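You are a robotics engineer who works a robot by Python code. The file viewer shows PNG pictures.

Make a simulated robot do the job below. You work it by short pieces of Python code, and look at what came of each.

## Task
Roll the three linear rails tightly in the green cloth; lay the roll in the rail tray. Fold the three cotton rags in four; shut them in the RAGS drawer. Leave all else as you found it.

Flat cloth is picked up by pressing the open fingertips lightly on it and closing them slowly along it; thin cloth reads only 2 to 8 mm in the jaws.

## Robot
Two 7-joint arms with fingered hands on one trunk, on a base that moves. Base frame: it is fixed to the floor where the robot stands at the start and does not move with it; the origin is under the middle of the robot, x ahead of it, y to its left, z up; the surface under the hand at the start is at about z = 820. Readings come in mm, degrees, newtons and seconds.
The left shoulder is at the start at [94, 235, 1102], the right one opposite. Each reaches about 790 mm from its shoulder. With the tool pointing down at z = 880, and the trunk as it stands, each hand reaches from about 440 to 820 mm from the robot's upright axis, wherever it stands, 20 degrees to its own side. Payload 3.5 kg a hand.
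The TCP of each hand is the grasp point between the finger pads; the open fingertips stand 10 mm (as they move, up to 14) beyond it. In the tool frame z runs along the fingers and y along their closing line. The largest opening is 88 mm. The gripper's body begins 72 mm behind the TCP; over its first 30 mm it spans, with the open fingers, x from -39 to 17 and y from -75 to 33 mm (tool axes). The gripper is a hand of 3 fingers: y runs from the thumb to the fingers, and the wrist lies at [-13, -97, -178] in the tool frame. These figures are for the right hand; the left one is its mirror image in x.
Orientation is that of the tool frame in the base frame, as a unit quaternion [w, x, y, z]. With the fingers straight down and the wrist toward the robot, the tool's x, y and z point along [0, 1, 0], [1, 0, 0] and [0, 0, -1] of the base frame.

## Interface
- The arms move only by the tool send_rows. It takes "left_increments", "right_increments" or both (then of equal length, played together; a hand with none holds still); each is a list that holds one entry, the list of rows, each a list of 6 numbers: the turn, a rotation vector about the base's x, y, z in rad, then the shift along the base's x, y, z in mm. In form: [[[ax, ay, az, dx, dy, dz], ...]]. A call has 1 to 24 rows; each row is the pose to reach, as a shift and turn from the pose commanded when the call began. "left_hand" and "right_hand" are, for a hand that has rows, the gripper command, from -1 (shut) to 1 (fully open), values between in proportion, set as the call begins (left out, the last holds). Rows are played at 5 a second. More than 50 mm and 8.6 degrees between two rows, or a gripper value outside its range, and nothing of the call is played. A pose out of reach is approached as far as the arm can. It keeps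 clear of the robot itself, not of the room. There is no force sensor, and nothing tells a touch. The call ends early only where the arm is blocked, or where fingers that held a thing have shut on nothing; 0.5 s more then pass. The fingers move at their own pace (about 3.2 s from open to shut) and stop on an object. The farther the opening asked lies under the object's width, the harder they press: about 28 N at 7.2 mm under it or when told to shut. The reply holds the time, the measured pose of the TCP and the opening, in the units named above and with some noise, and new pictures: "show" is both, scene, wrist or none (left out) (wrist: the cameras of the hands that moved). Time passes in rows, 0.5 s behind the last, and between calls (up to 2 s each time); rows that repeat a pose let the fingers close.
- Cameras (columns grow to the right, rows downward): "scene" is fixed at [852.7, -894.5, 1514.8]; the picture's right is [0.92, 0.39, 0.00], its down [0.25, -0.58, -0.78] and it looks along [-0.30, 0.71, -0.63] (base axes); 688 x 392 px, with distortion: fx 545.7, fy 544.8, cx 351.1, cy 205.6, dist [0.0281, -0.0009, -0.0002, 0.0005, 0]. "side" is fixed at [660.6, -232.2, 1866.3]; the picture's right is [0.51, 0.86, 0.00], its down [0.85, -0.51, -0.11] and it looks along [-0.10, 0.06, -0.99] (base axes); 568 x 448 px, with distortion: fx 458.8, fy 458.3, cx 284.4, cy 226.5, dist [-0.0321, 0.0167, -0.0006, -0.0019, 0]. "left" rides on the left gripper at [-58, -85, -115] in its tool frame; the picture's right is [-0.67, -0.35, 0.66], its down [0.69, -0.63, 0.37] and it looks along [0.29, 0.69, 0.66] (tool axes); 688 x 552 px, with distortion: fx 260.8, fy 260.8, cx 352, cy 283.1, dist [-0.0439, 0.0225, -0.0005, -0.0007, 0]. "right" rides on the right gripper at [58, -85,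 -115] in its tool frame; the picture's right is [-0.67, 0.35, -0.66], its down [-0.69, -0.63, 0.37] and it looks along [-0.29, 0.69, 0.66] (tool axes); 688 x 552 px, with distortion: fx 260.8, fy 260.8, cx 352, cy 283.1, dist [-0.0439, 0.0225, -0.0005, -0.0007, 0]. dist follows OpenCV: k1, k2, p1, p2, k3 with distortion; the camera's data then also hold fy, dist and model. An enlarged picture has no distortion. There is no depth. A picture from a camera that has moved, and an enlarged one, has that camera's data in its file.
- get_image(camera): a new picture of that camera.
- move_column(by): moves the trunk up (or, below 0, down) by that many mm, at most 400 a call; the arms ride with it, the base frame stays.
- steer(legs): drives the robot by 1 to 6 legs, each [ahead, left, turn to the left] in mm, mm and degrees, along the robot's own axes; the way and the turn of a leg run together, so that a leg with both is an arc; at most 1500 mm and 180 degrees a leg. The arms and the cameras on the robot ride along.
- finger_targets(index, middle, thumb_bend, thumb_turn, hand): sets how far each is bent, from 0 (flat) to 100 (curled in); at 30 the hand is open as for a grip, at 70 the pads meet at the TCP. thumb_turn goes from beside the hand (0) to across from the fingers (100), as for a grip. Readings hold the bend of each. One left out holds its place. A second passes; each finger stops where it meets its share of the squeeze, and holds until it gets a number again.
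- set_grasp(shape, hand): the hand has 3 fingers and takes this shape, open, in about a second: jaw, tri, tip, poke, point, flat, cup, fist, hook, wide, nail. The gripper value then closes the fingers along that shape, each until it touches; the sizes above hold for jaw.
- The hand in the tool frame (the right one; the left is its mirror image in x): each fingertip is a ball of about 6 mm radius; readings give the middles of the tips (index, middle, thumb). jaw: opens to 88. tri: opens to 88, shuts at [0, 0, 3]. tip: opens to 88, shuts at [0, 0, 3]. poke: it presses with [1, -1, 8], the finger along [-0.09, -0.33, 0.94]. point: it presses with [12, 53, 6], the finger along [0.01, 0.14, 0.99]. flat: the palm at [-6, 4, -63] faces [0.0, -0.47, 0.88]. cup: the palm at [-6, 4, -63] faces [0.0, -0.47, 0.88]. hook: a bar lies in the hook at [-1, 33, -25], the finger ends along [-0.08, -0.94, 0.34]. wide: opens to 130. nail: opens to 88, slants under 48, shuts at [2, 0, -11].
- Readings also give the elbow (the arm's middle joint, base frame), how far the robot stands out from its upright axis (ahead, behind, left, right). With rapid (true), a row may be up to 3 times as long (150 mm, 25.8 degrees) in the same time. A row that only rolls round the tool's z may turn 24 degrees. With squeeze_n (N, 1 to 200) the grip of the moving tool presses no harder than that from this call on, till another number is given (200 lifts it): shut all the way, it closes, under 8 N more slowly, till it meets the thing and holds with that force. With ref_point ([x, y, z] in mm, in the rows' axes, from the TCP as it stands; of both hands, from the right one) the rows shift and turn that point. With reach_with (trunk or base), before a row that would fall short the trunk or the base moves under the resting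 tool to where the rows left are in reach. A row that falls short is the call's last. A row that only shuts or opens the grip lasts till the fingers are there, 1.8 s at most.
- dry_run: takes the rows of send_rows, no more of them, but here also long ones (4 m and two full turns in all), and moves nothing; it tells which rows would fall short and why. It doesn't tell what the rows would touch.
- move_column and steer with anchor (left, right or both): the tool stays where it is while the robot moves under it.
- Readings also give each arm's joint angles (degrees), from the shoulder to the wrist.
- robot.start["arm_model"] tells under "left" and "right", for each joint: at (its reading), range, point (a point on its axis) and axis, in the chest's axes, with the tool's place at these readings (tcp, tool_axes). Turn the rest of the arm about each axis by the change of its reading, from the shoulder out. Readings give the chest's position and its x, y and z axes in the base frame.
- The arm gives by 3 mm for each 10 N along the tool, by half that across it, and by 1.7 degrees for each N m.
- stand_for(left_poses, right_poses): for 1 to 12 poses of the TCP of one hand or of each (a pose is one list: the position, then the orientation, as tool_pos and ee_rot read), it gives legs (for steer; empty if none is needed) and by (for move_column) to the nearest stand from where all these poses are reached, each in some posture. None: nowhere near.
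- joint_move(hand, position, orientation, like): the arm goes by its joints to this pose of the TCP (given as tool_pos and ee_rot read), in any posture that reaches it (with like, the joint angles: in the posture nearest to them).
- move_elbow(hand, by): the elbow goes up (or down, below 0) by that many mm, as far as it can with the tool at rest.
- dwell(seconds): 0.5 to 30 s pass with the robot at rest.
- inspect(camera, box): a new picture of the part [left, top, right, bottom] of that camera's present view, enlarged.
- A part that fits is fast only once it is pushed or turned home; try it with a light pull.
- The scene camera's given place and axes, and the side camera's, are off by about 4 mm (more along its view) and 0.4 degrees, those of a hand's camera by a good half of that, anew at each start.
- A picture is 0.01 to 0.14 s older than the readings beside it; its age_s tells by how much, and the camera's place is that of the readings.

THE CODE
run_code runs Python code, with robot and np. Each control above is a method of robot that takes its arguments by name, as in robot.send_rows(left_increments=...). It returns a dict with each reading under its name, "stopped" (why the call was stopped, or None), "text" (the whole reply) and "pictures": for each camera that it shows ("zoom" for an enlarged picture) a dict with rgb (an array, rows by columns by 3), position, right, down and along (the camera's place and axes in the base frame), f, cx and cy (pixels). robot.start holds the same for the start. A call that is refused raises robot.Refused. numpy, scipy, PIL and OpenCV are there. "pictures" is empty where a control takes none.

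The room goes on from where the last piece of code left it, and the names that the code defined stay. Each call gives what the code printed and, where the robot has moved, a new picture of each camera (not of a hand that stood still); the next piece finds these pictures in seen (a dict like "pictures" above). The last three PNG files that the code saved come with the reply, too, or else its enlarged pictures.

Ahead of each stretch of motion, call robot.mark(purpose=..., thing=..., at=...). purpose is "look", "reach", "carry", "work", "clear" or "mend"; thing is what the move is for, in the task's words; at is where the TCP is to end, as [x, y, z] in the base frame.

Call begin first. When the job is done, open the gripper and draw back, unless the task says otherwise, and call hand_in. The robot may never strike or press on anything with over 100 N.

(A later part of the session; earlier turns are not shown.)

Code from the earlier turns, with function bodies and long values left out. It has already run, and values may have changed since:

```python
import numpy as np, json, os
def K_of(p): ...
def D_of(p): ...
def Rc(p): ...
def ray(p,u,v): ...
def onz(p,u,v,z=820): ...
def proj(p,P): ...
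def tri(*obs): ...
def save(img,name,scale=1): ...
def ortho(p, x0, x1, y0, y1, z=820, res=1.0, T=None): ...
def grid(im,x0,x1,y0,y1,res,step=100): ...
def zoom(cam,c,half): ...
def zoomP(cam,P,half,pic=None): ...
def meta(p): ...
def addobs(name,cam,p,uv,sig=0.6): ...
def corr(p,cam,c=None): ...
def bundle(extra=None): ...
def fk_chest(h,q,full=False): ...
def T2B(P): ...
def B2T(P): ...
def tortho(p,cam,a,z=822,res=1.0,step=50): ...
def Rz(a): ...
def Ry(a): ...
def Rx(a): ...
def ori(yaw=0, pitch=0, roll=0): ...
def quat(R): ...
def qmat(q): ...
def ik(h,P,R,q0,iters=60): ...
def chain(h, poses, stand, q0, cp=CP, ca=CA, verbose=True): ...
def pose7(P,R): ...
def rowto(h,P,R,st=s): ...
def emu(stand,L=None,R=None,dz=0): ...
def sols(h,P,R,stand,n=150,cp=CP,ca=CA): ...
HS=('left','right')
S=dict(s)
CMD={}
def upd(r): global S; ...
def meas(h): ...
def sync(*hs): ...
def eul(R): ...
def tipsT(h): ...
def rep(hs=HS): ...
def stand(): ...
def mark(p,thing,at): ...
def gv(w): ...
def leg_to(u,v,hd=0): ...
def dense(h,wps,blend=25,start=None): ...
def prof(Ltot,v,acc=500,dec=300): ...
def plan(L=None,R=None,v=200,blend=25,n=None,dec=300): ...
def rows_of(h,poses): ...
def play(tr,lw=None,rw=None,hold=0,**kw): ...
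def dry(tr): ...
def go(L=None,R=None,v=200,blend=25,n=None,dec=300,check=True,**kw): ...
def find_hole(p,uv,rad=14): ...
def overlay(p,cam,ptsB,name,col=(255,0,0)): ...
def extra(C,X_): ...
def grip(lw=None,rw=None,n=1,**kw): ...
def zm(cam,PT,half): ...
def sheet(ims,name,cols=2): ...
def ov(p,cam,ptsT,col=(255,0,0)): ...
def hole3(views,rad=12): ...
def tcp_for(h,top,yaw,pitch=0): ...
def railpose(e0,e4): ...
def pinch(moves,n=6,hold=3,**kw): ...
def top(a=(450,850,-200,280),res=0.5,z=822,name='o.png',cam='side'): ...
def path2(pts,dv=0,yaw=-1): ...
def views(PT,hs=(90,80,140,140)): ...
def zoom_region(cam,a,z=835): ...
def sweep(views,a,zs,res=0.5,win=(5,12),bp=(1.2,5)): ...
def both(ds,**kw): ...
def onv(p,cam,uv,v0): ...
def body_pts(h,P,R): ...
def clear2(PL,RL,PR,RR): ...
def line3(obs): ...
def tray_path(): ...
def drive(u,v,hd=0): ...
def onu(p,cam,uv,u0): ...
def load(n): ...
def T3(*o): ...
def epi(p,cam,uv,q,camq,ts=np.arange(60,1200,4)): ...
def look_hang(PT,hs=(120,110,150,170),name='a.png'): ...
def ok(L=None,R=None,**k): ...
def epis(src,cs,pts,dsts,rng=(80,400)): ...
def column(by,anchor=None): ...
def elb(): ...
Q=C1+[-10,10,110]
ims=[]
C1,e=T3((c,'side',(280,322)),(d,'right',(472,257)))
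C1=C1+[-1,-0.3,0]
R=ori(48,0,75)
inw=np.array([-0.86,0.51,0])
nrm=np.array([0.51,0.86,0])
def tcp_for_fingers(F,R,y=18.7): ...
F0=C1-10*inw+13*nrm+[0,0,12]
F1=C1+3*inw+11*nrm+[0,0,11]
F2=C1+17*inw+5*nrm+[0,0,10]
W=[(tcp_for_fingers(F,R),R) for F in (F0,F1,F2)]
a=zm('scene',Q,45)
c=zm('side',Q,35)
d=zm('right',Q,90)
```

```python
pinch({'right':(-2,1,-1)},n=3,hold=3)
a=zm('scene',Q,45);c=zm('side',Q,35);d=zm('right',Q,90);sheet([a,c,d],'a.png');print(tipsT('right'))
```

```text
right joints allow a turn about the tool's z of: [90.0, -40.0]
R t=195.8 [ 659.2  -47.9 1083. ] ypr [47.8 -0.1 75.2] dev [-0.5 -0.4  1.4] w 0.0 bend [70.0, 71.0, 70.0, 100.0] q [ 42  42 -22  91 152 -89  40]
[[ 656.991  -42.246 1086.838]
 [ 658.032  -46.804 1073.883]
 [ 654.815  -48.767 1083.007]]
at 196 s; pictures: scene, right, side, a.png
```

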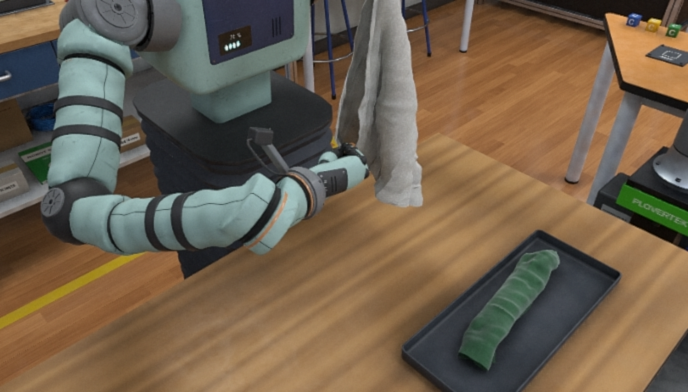

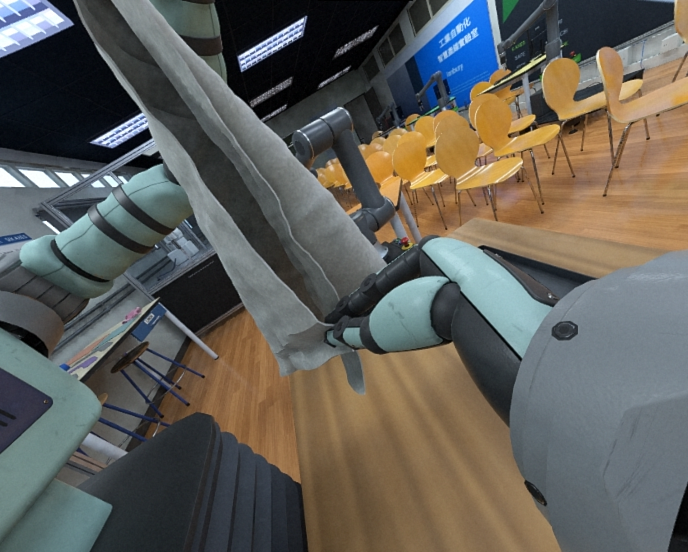

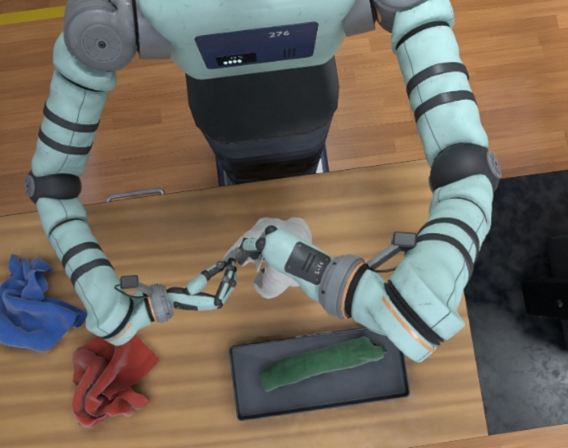

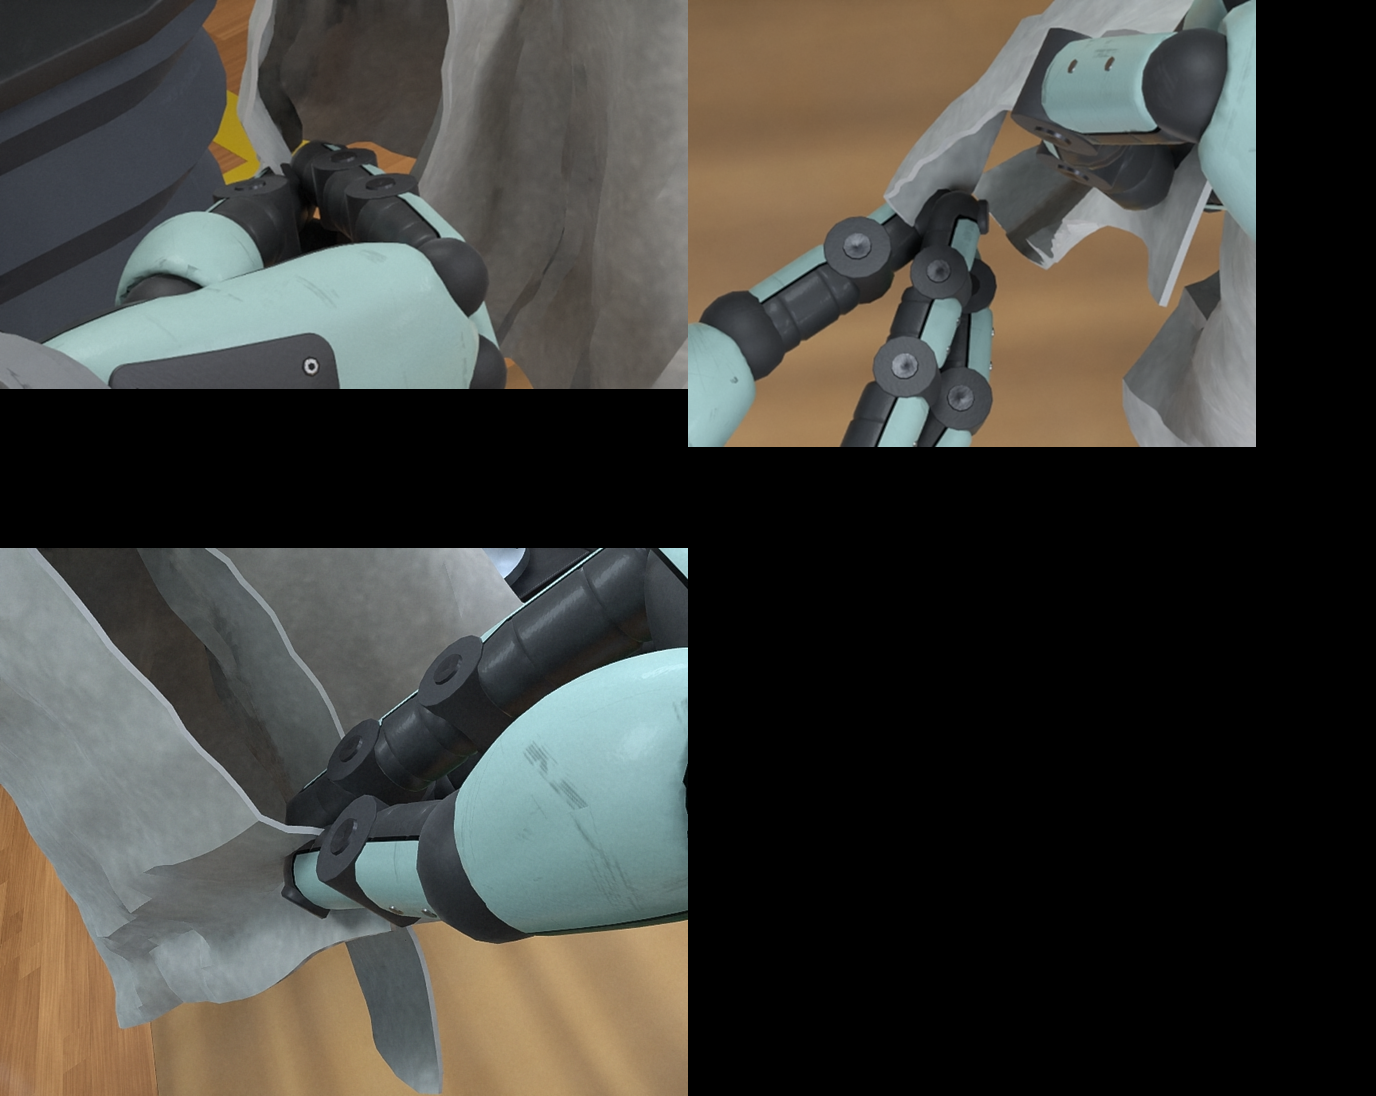

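```python
def pinpt(P,R): return P+3*R[:,2]-3.5*R[:,1]
def tcp_for(pin,R): return np.array(pin,float)-3*R[:,2]+3.5*R[:,1]
D0=np.linalg.norm(pinpt(*meas('left'))-pinpt(*meas('right')));print(D0)
RL=ori(0,0,-10);RR=ori(0,0,10)
tr=plan(L=[(tcp_for((735,155,1160),RL),RL)],R=[(tcp_for((735,-77,1160),RR),RR)],n=20)
print([round(np.linalg.norm(pinpt(*l)-pinpt(*r))) for l,r in zip(tr['left'],tr['right'])])
print([round(clear2(*l,*r)) for l,r in zip(tr['left'],tr['right'])])
if dry(tr):
    mark('work','grey cotton rag (spread by two corners)',tr['right'][-1][0])
    play(tr);elb()
    a,c,b,d=look_hang(np.array([735,40,1020.]),(150,130,230,230))
```

```text
237.05995502588684
[233, 227, 218, 211, 204, 198, 194, 191, 189, 188, 189, 191, 195, 200, 206, 212, 220, 226, 230, 232]
[217, 210, 202, 193, 186, 180, 175, 171, 168, 166, 166, 166, 168, 171, 172, 153, 136, 124, 117, 114]
dry(20 rows): every row is in reach
left joints allow a turn about the tool's z of: [120.0, -90.0]
right joints allow a turn about the tool's z of: [90.0, -120.0]
L t=202.9 [ 736.4  155.7 1165.9] ypr [-0.1 -0.  -9.9] dev [-2.1  0.1  2.9] w 0.0 bend [71.0, 70.0, 70.0, 100.0] q [  92   60  -58  111  103 -100  106]
R t=202.9 [ 737.6  -78.3 1163.8] ypr [ 0.1 -0.4 10.2] dev [-0.9 -0.8  0.8] w 0.0 bend [67.0, 73.0, 70.0, 100.0] q [  84   60  -48  112  102 -104  103]
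elbows [[531.0, 457.0, 1272.0], [522.0, -369.0, 1243.0]]
at 203 s; pictures: scene, right, left, side, a.png
```

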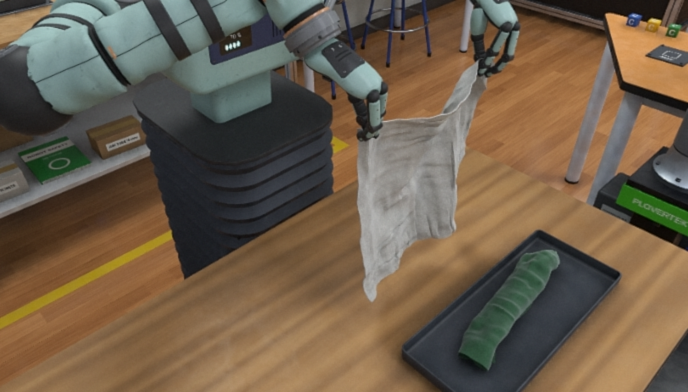

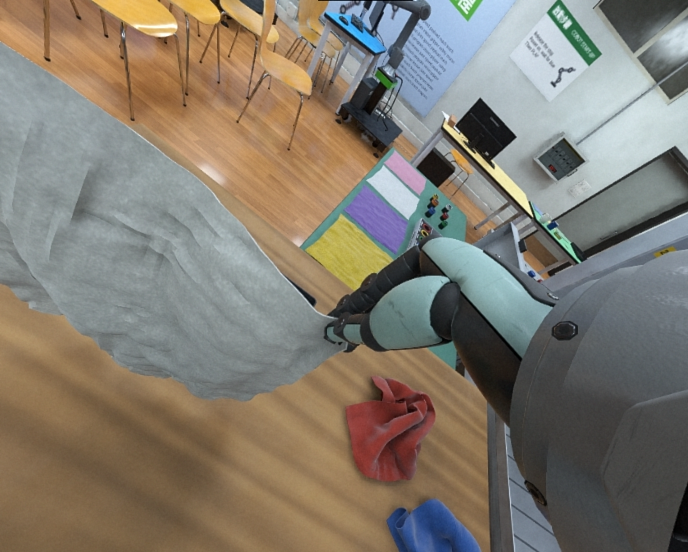

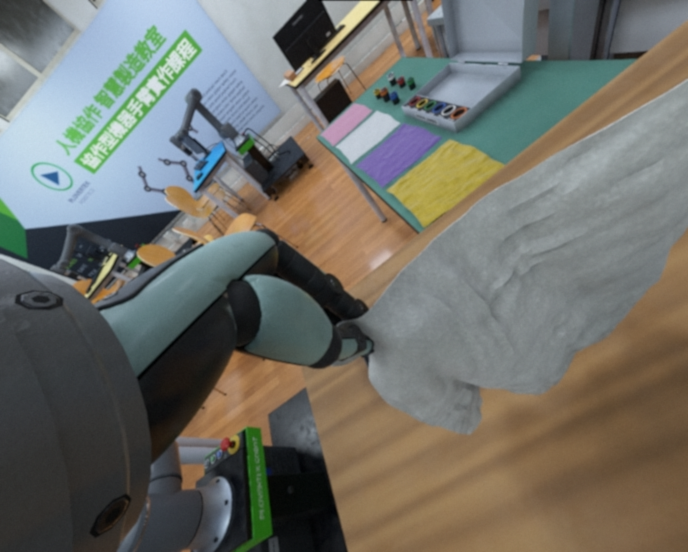

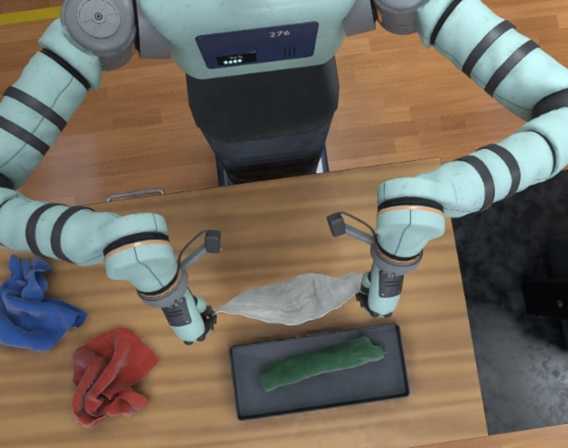

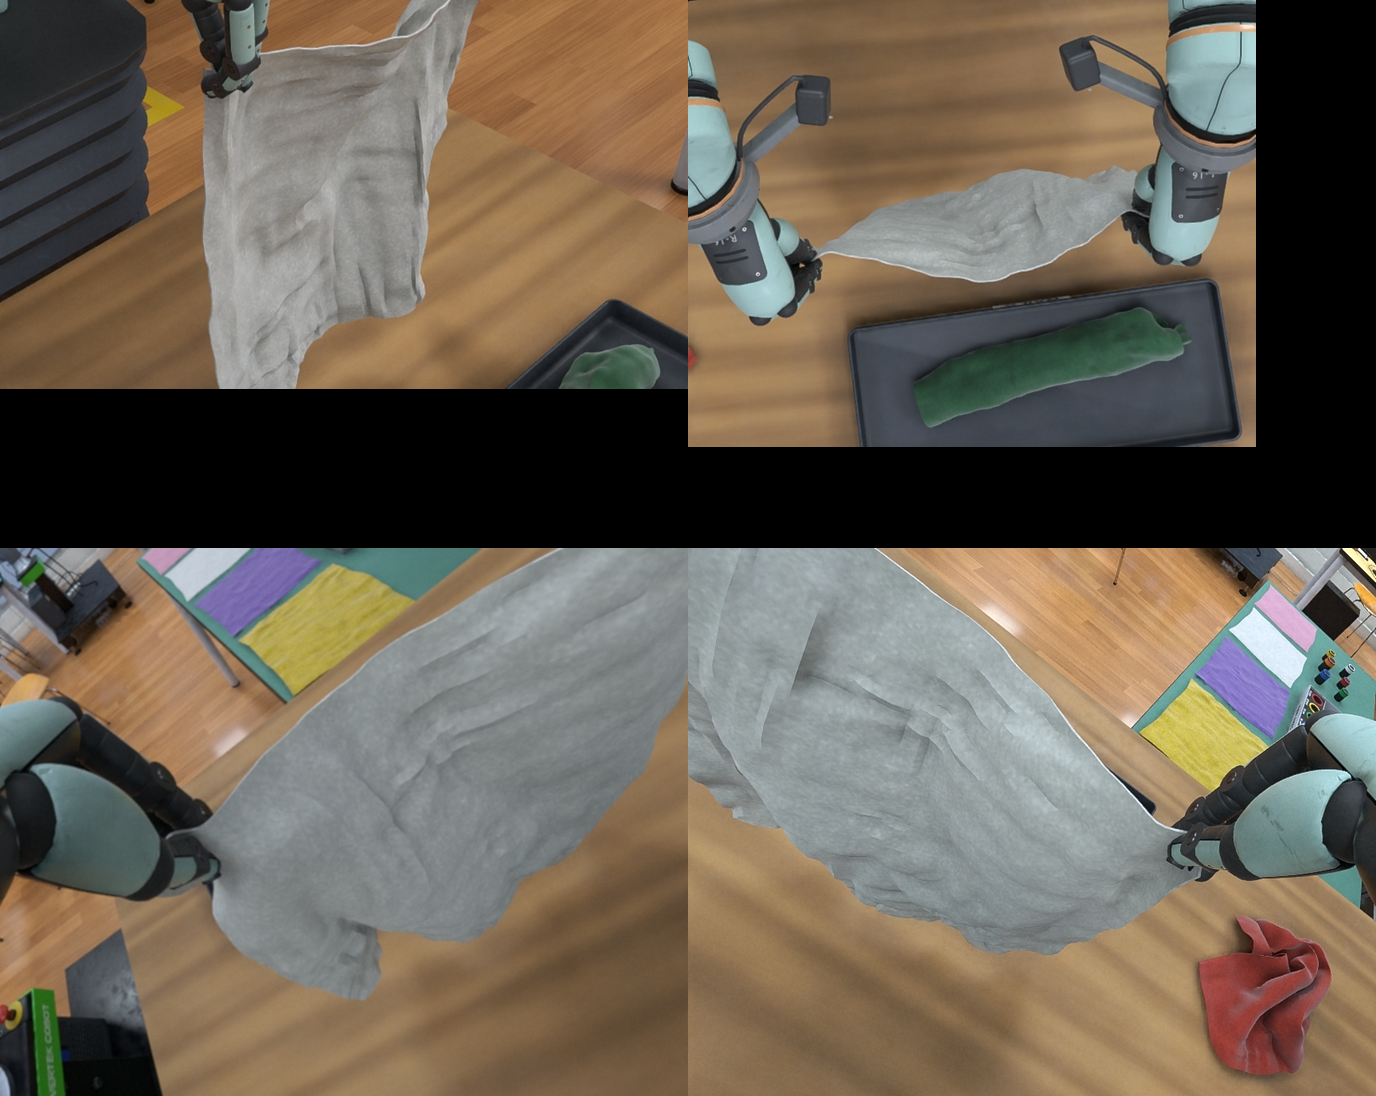

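```python
a=robot.inspect(camera='scene',box=[310,200,500,308])['pictures']['zoom']
a2=robot.inspect(camera='scene',box=[330,50,520,158])['pictures']['zoom']
c=zm('side',np.array([735,40,1100.]),85)
b=zm('left',np.array([735,60,880.]),120);d=zm('right',np.array([735,20,880.]),120)
sheet([a2,c,a,b,d],'a.png')
```

```text
at 203 s; pictures: a.png
```

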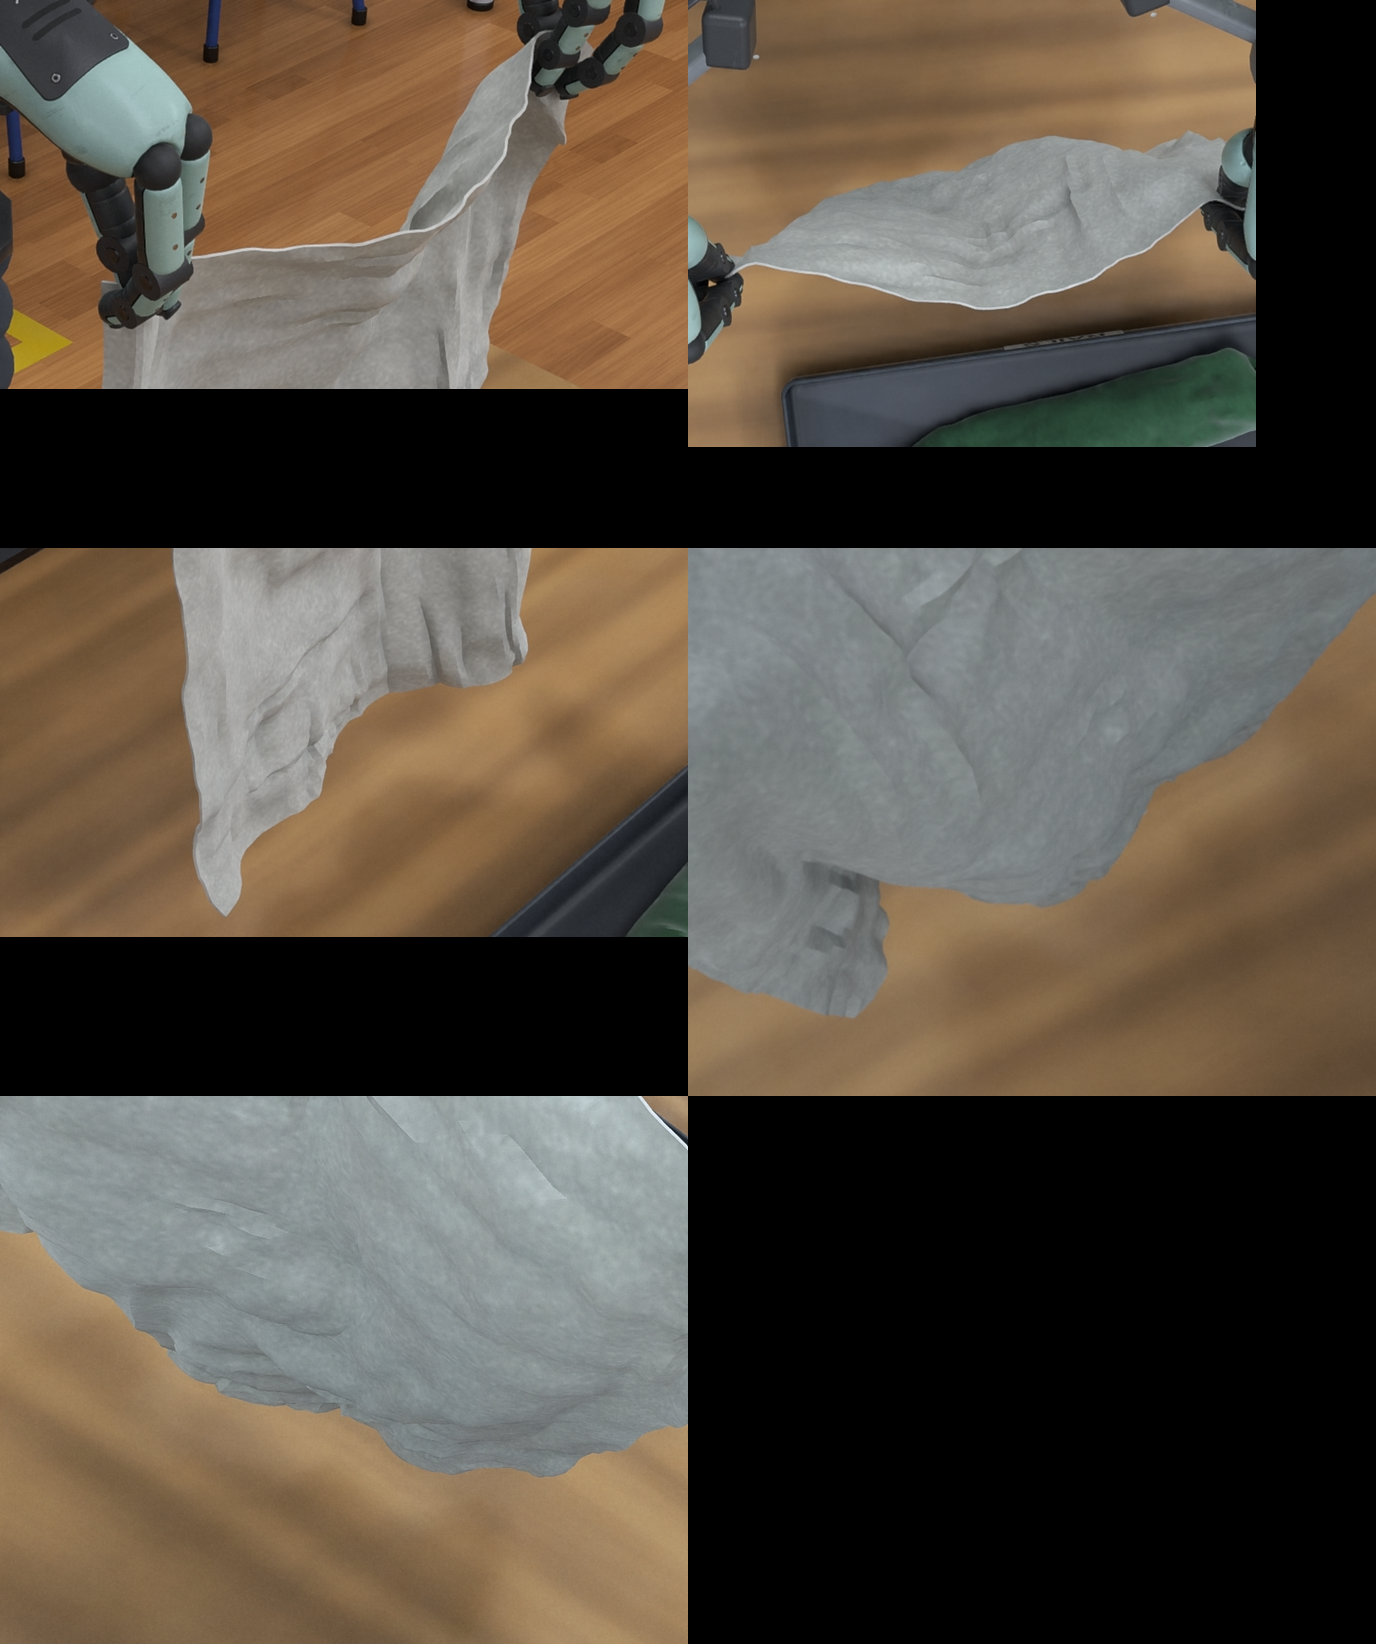

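```python
print('BR',onv(a,'scene',(226,367),-85),onv(a,'scene',(226,367),-70))
print('BL',T3((a,'scene',(527,105)),(b,'left',(165,468))),T3((c,'side',(502,131)),(b,'left',(165,468))))
ed_s=[(190,259),(250,249),(310,246),(370,240),(420,231),(460,212),(490,178),(510,135),(527,95),(532,45),(550,32)]
ed_c=np.array([(30,284),(55,263),(100,268),(150,280),(200,296),(250,304),(300,308),(350,294),(400,277),(450,251),(490,225),(520,202),(555,205)],float)
tt=np.linspace(0,len(ed_c)-1,400);ec=np.c_[np.interp(tt,range(len(ed_c)),ed_c[:,0]),np.interp(tt,range(len(ed_c)),ed_c[:,1])]
E=[]
for uv in ed_s:
    r=[T3((a2,'scene',uv),(c,'side',tuple(q))) for q in ec];k=int(np.argmin([x[1][0] for x in r]));E.append(r[k][0]);print(r[k])
E=np.array(E);print(np.linalg.norm(np.diff(E,axis=0),axis=1).sum(),np.linalg.norm(E[0]-E[-1]))
print(pinpt(*meas('left')),pinpt(*meas('right')),S['right_fingertips'])
```

```text
BR [759.383 -85.    873.06 ] [745.562 -70.    849.391]
BL (array([716.6, 185.6, 826.2]), array([1., 1.])) (array([704.7, 177.5, 911.4]), array([4.7, 4.7]))
(array([ 737.4,  -55.1, 1166.4]), array([0.1, 0.1]))
(array([ 745. ,  -32.5, 1164.3]), array([0., 0.]))
(array([ 754.6,  -11.7, 1161.1]), array([0.2, 0.2]))
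(array([ 763.4,   11.3, 1157.8]), array([0.1, 0.1]))
(array([ 769.1,   33.5, 1155. ]), array([0.1, 0.1]))
(array([ 769.2,   56.8, 1153.8]), array([0.1, 0.1]))
(array([ 764.9,   80.3, 1157.3]), array([0., 0.]))
(array([ 759. ,   98.6, 1166.3]), array([0., 0.]))
(array([ 749.7,  121. , 1171.9]), array([0., 0.]))
(array([ 745. ,  126.6, 1189.2]), array([0., 0.]))
(array([ 736.6,  151.5, 1184. ]), array([0., 0.]))
234.17104975942442 207.3498492885876
[ 732.872  155.156 1162.943] [ 734.083  -77.747 1160.821] [[4.9, 5.5, 4.2], [-9.5, -1.4, 1.9], [2.5, -1.9, 3.0]]
at 203 s; pictures: none, as the robot has not moved
```

```python
def two(path,vc,D,roll=10,dzl=0):
    L=[];R=[]
    for i,(u,z,p) in enumerate(path):
        Di=D[i] if hasattr(D,'__len__') else D
        RL=ori(0,p,-roll);RR=ori(0,p,roll)
        L.append((tcp_for((u,vc+Di/2,z+dzl),RL),RL));R.append((tcp_for((u,vc-Di/2,z),RR),RR))
    return L,R
L,R=two([(785,1145,0)],39,247);tr1=plan(L,R,v=100,n=5)
keep=dict(CMD)
CMD['left']=L[-1];CMD['right']=R[-1]
L2,R2=two([(735,1108,2),(670,1052,6),(605,990,12),(550,945,16)],39,247);tr2=plan(L2,R2,v=110,dec=150)
CMD.update(keep)
tr={h:tr1[h]+tr2[h] for h in HS}
print(len(tr['left']),dry(tr))
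L3,R3=two([(550,945,16),(640,948,25),(720,905,35),(780,840,40)],39,247)
print(dry(plan(L3,R3)))
```

```text
dry(22 rows): every row is in reach
22 True
dry(17 rows): every row is in reach
True
at 203 s; pictures: scene, side
```

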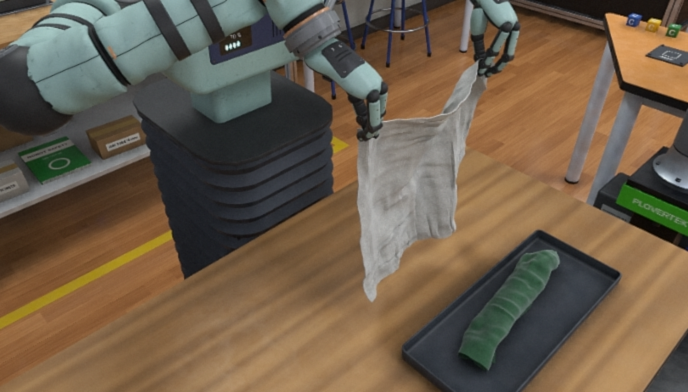

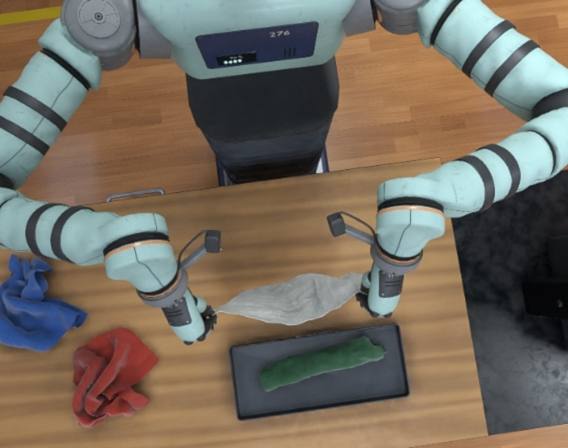

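```python
mark('work','grey cotton rag (lay the lower half)',tr['right'][-1][0])
play(tr);elb()
t=top((520,860,-150,230),res=0.5,name=None);a=zm('scene',np.array([680,40,860.]),120)
sheet([t,a],'a.png')
```

```text
left joints allow a turn about the tool's z of: [160.0, -30.0]
right joints allow a turn about the tool's z of: [30.0, -150.0]
L t=208.0 [551.4 163.6 949.7] ypr [ -0.   15.9 -10. ] dev [-2.7  0.6  2.8] w 0.0 bend [71.0, 69.0, 70.0, 100.0] q [ 67  61 -72 143  82 -98 132]
R t=208.0 [552.7 -85.4 947.9] ypr [-0.3 15.5 10. ] dev [-1.5 -0.4  1. ] w 0.0 bend [67.0, 72.0, 70.0, 100.0] q [  56   64  -61  144   83 -101  125]
elbows [[504.0, 493.0, 1165.0], [468.0, -413.0, 1138.0]]
at 208 s; pictures: scene, right, left, side, a.png
```

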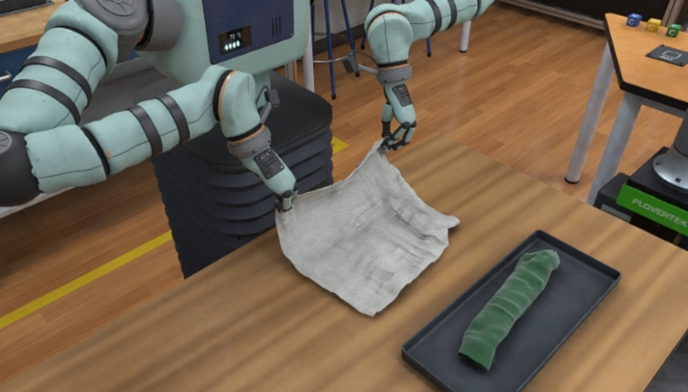

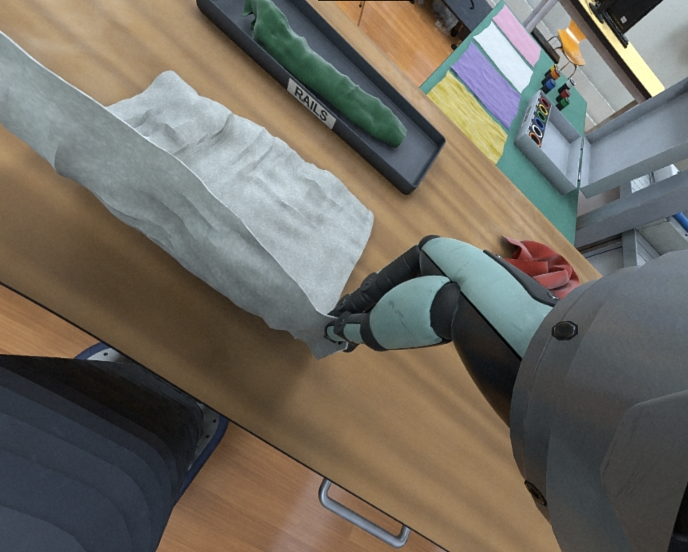

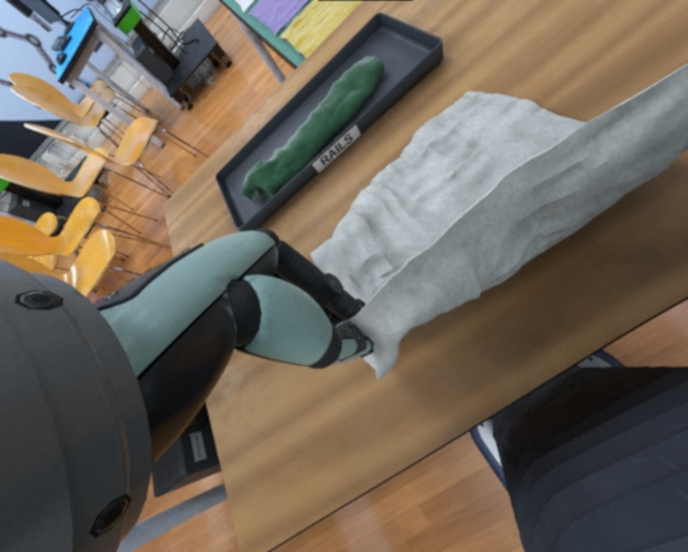

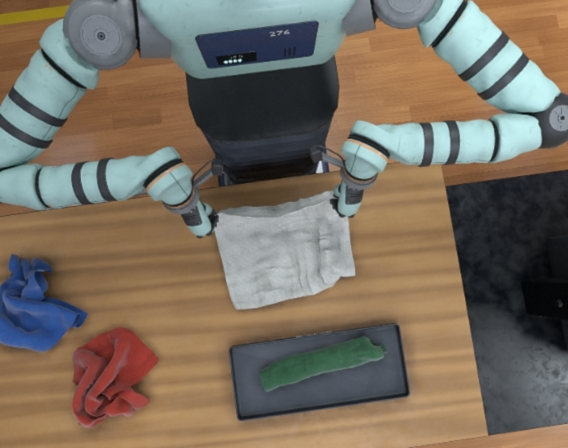

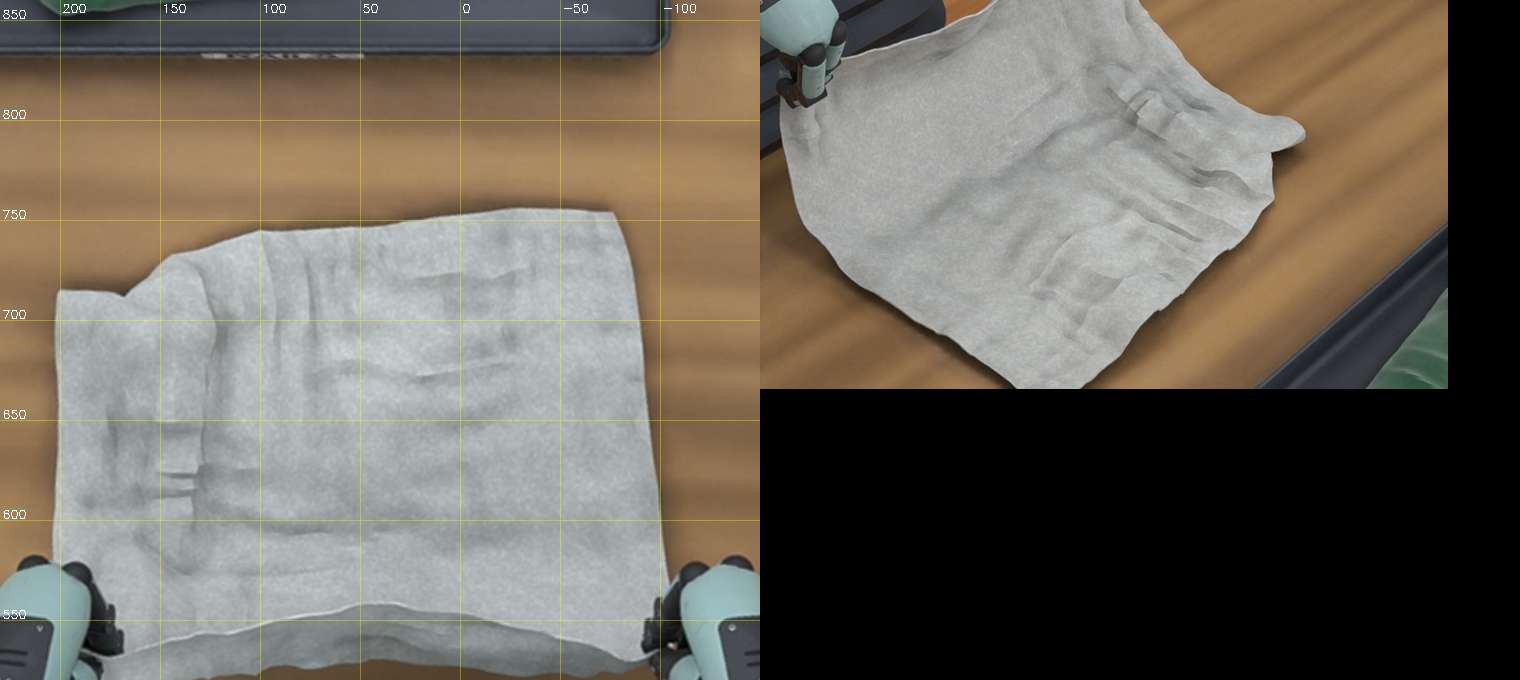

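```python
def foldpath(endL,endR,yaw,prof_,roll=10):
    sL=pinpt(*CMD['left']);sR=pinpt(*CMD['right']);L=[];R=[]
    for f,z,p in prof_:
        RL=ori(yaw*f,p,-roll);RR=ori(yaw*f,p,roll)
        l=sL+(np.r_[endL,0]-sL)*f;r=sR+(np.r_[endR,0]-sR)*f;l[2]=z;r[2]=z
        L.append((tcp_for(l,RL),RL));R.append((tcp_for(r,RR),RR))
    return L,R
L,R=foldpath((704,179),(747,-66),8,[(0.4,942,24),(0.75,900,34),(0.97,850,40)])
mark('work','grey cotton rag (first fold)',R[-1][0])
go(L,R,v=110,dec=150);elb()
t=top((540,840,-150,250),res=0.5,name=None);a=zm('scene',np.array([680,50,840.]),110)
b=zm('left',CMD['left'][0],150);d=zm('right',CMD['right'][0],150)
sheet([t,a,b,d],'a.png')
```

```text
dry(13 rows): every row is in reach
left joints allow a turn about the tool's z of: [100.0, -80.0]
right joints allow a turn about the tool's z of: [60.0, -60.0]
L t=211.3 [700.8 180.4 852.5] ypr [  8.   39.7 -10. ] dev [-3.   0.7  2.5] w 0.0 bend [72.0, 69.0, 70.0, 100.0] q [ 65  45 -70  85 105 -86  90]
R t=211.3 [744.5 -66.7 850.5] ypr [ 7.6 39.7 10.1] dev [-1.2 -0.3  0.5] w 0.0 bend [66.0, 73.0, 70.0, 100.0] q [ 66  32 -61  63 106 -96  67]
elbows [[534.0, 431.0, 1115.0], [550.0, -269.0, 1096.0]]
at 211 s; pictures: scene, right, left, side, a.png
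```

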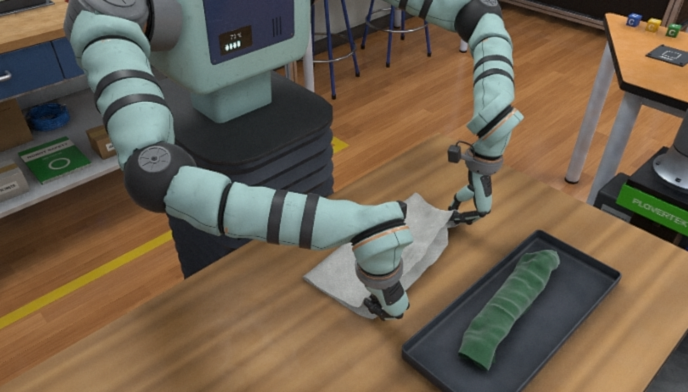

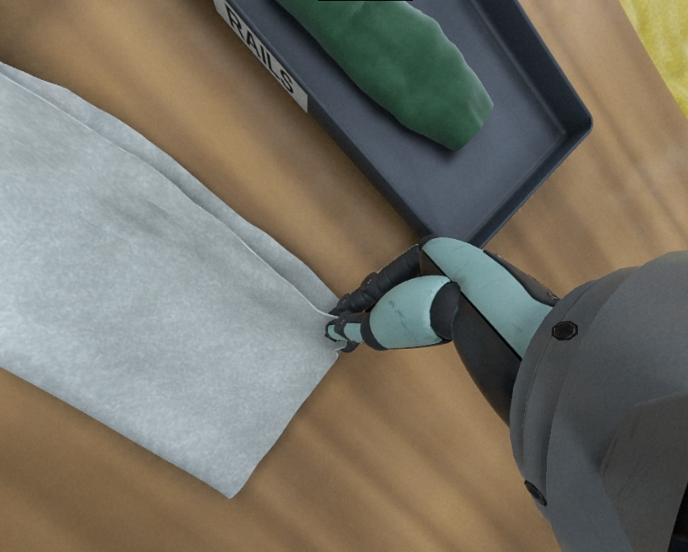

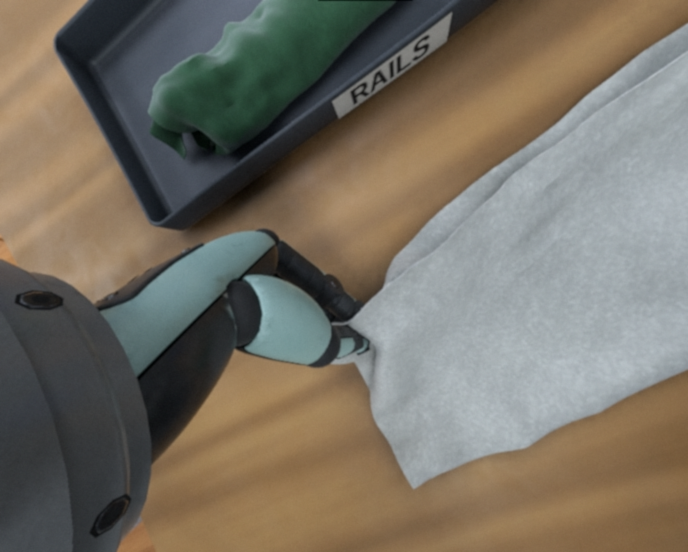

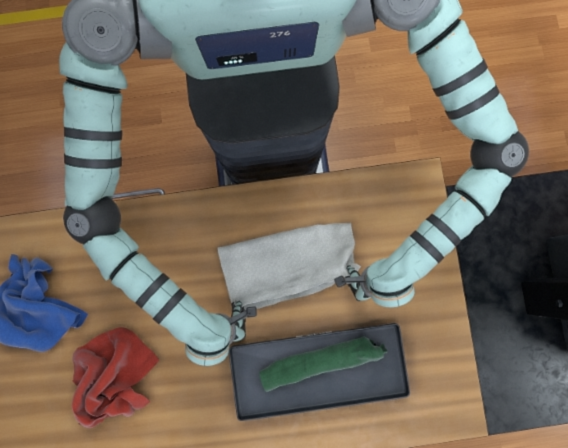

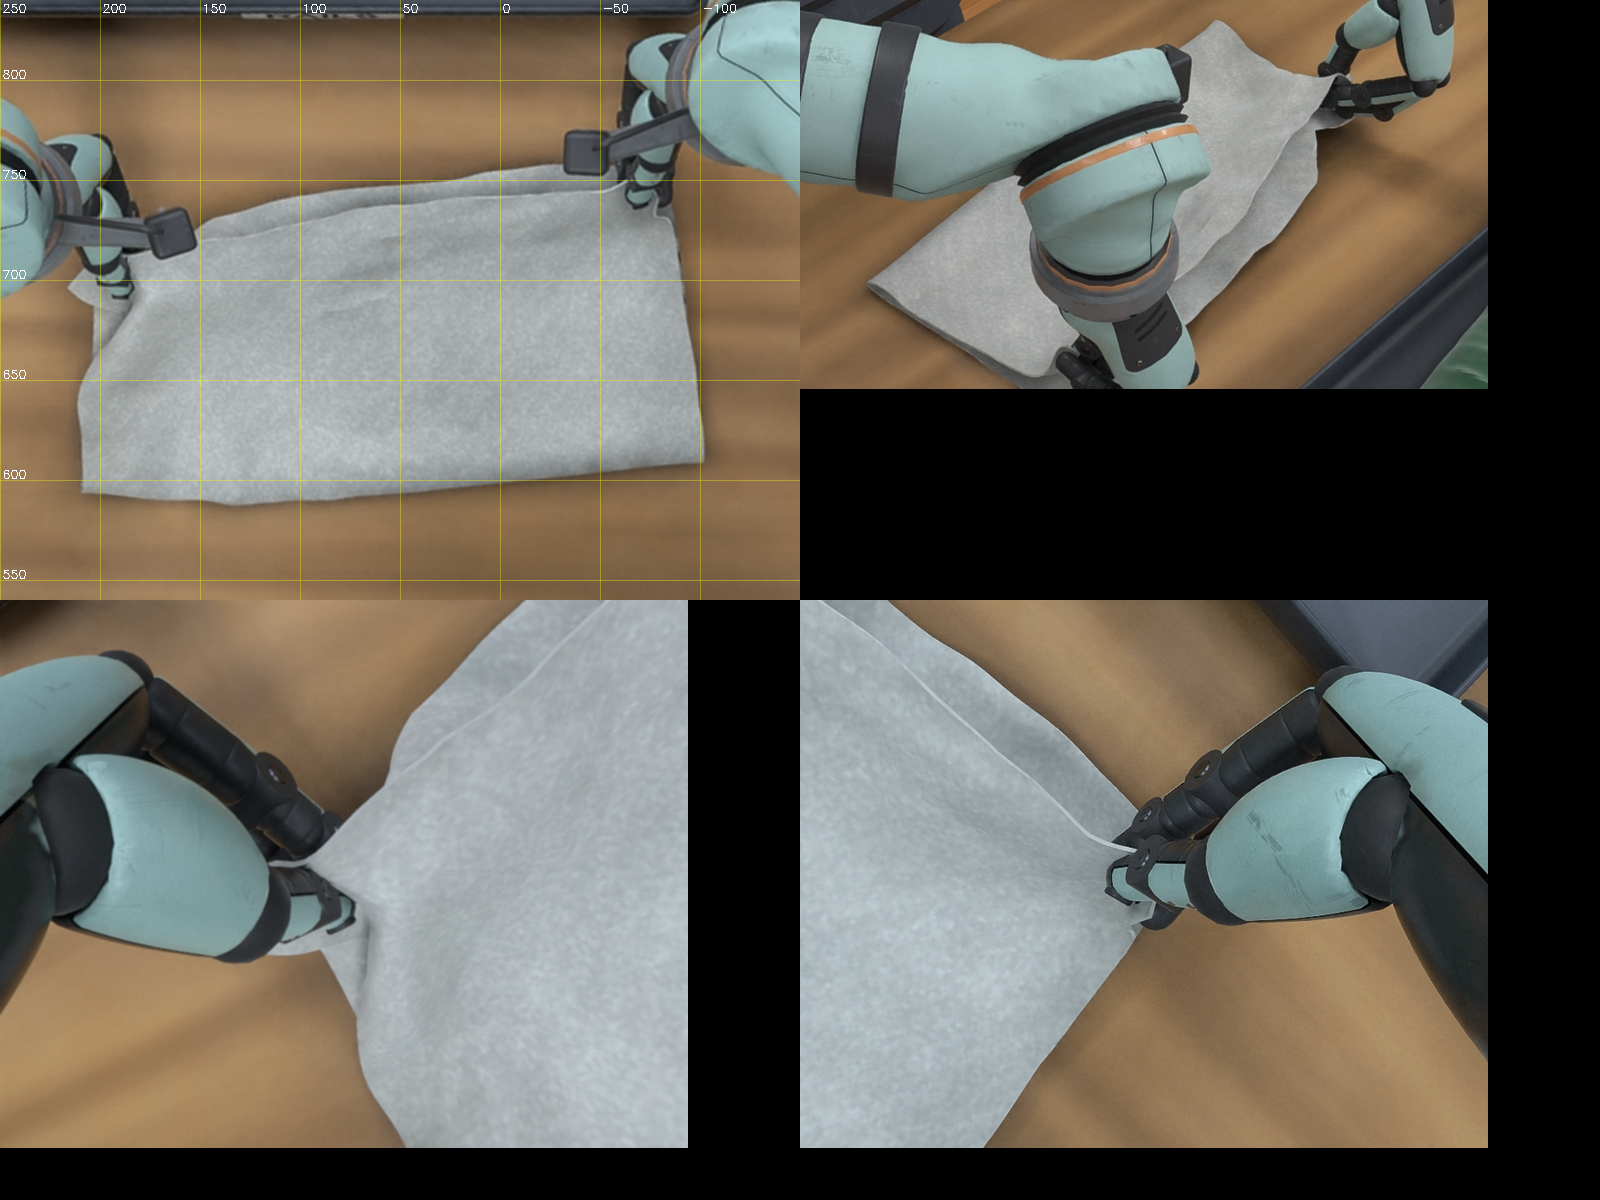

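```python
RL=ori(8,36,-10);RR=ori(8,36,10)
go([(tcp_for((709,181,839),RL),RL)],[(tcp_for((752,-65,840),RR),RR)],v=60)
mark('clear','grey cotton rag',(790,-100,900))
grip(lw=18,rw=18,n=3)
PL=CMD['left'][0];PR=CMD['right'][0]
go([PL+[36,8,2],PL+[55,20,45]],[PR+[16,-10,3],PR+[26,-30,45]],v=90,blend=10);elb()
t=top((540,840,-150,250),res=0.5,name=None);a=zm('scene',np.array([680,50,840.]),110)
b=zm('left',np.array([700,170,830.]),150);d=zm('right',np.array([740,-60,830.]),150)
sheet([t,a,b,d],'a.png')
```

```text
dry(3 rows): every row is in reach
left joints allow a turn about the tool's z of: [100.0, -80.0]
right joints allow a turn about the tool's z of: [60.0, -50.0]
L t=212.2 [710.8 182.7 842.1] ypr [  8.2  35.8 -10.1] dev [-2.7  0.6  2.8] w 0.0 bend [72.0, 69.0, 70.0, 100.0] q [ 64  45 -70  85  99 -83  90]
R t=212.2 [755.6 -64.4 841.3] ypr [ 8.  35.9 10.4] dev [-1.   0.5  1. ] w 0.0 bend [66.0, 73.0, 70.0, 100.0] q [ 65  31 -61  63 101 -91  64]
left joints allow a turn about the tool's z of: [100.0, -80.0]
right joints allow a turn about the tool's z of: [60.0, -50.0]
L t=213.9 [710.7 182.7 842.1] ypr [  8.4  35.8 -10. ] dev [-2.7  0.6  2.8] w 13.3 bend [69.0, 66.0, 65.0, 100.0] q [ 64  45 -70  85  99 -83  90]
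R t=213.9 [755.4 -64.5 841.3] ypr [ 8.1 36.  10.5] dev [-1.2  0.4  1. ] w 20.3 bend [62.0, 61.0, 61.0, 100.0] q [ 65  32 -61  63 101 -91  64]
dry(6 rows): every row is in reach
left joints allow a turn about the tool's z of: [80.0, -60.0]
right joints allow a turn about the tool's z of: [60.0, -50.0]
L t=215.6 [765.4 202.6 886.6] ypr [  8.4  35.8 -10. ] dev [-3.1  0.4  2.3] w 16.8 bend [62.0, 62.0, 63.0, 100.0] q [ 69  43 -66  72 108 -89  82]
R t=215.6 [781.4 -95.1 885.9] ypr [ 7.7 35.8 10. ] dev [-1.2 -0.2  0.6] w 20.3 bend [62.0, 61.0, 61.0, 100.0] q [ 69  34 -58  59 106 -97  62]
elbows [[548.0, 417.0, 1133.0], [556.0, -275.0, 1116.0]]
at 216 s; pictures: scene, right, left, side, a.png
```

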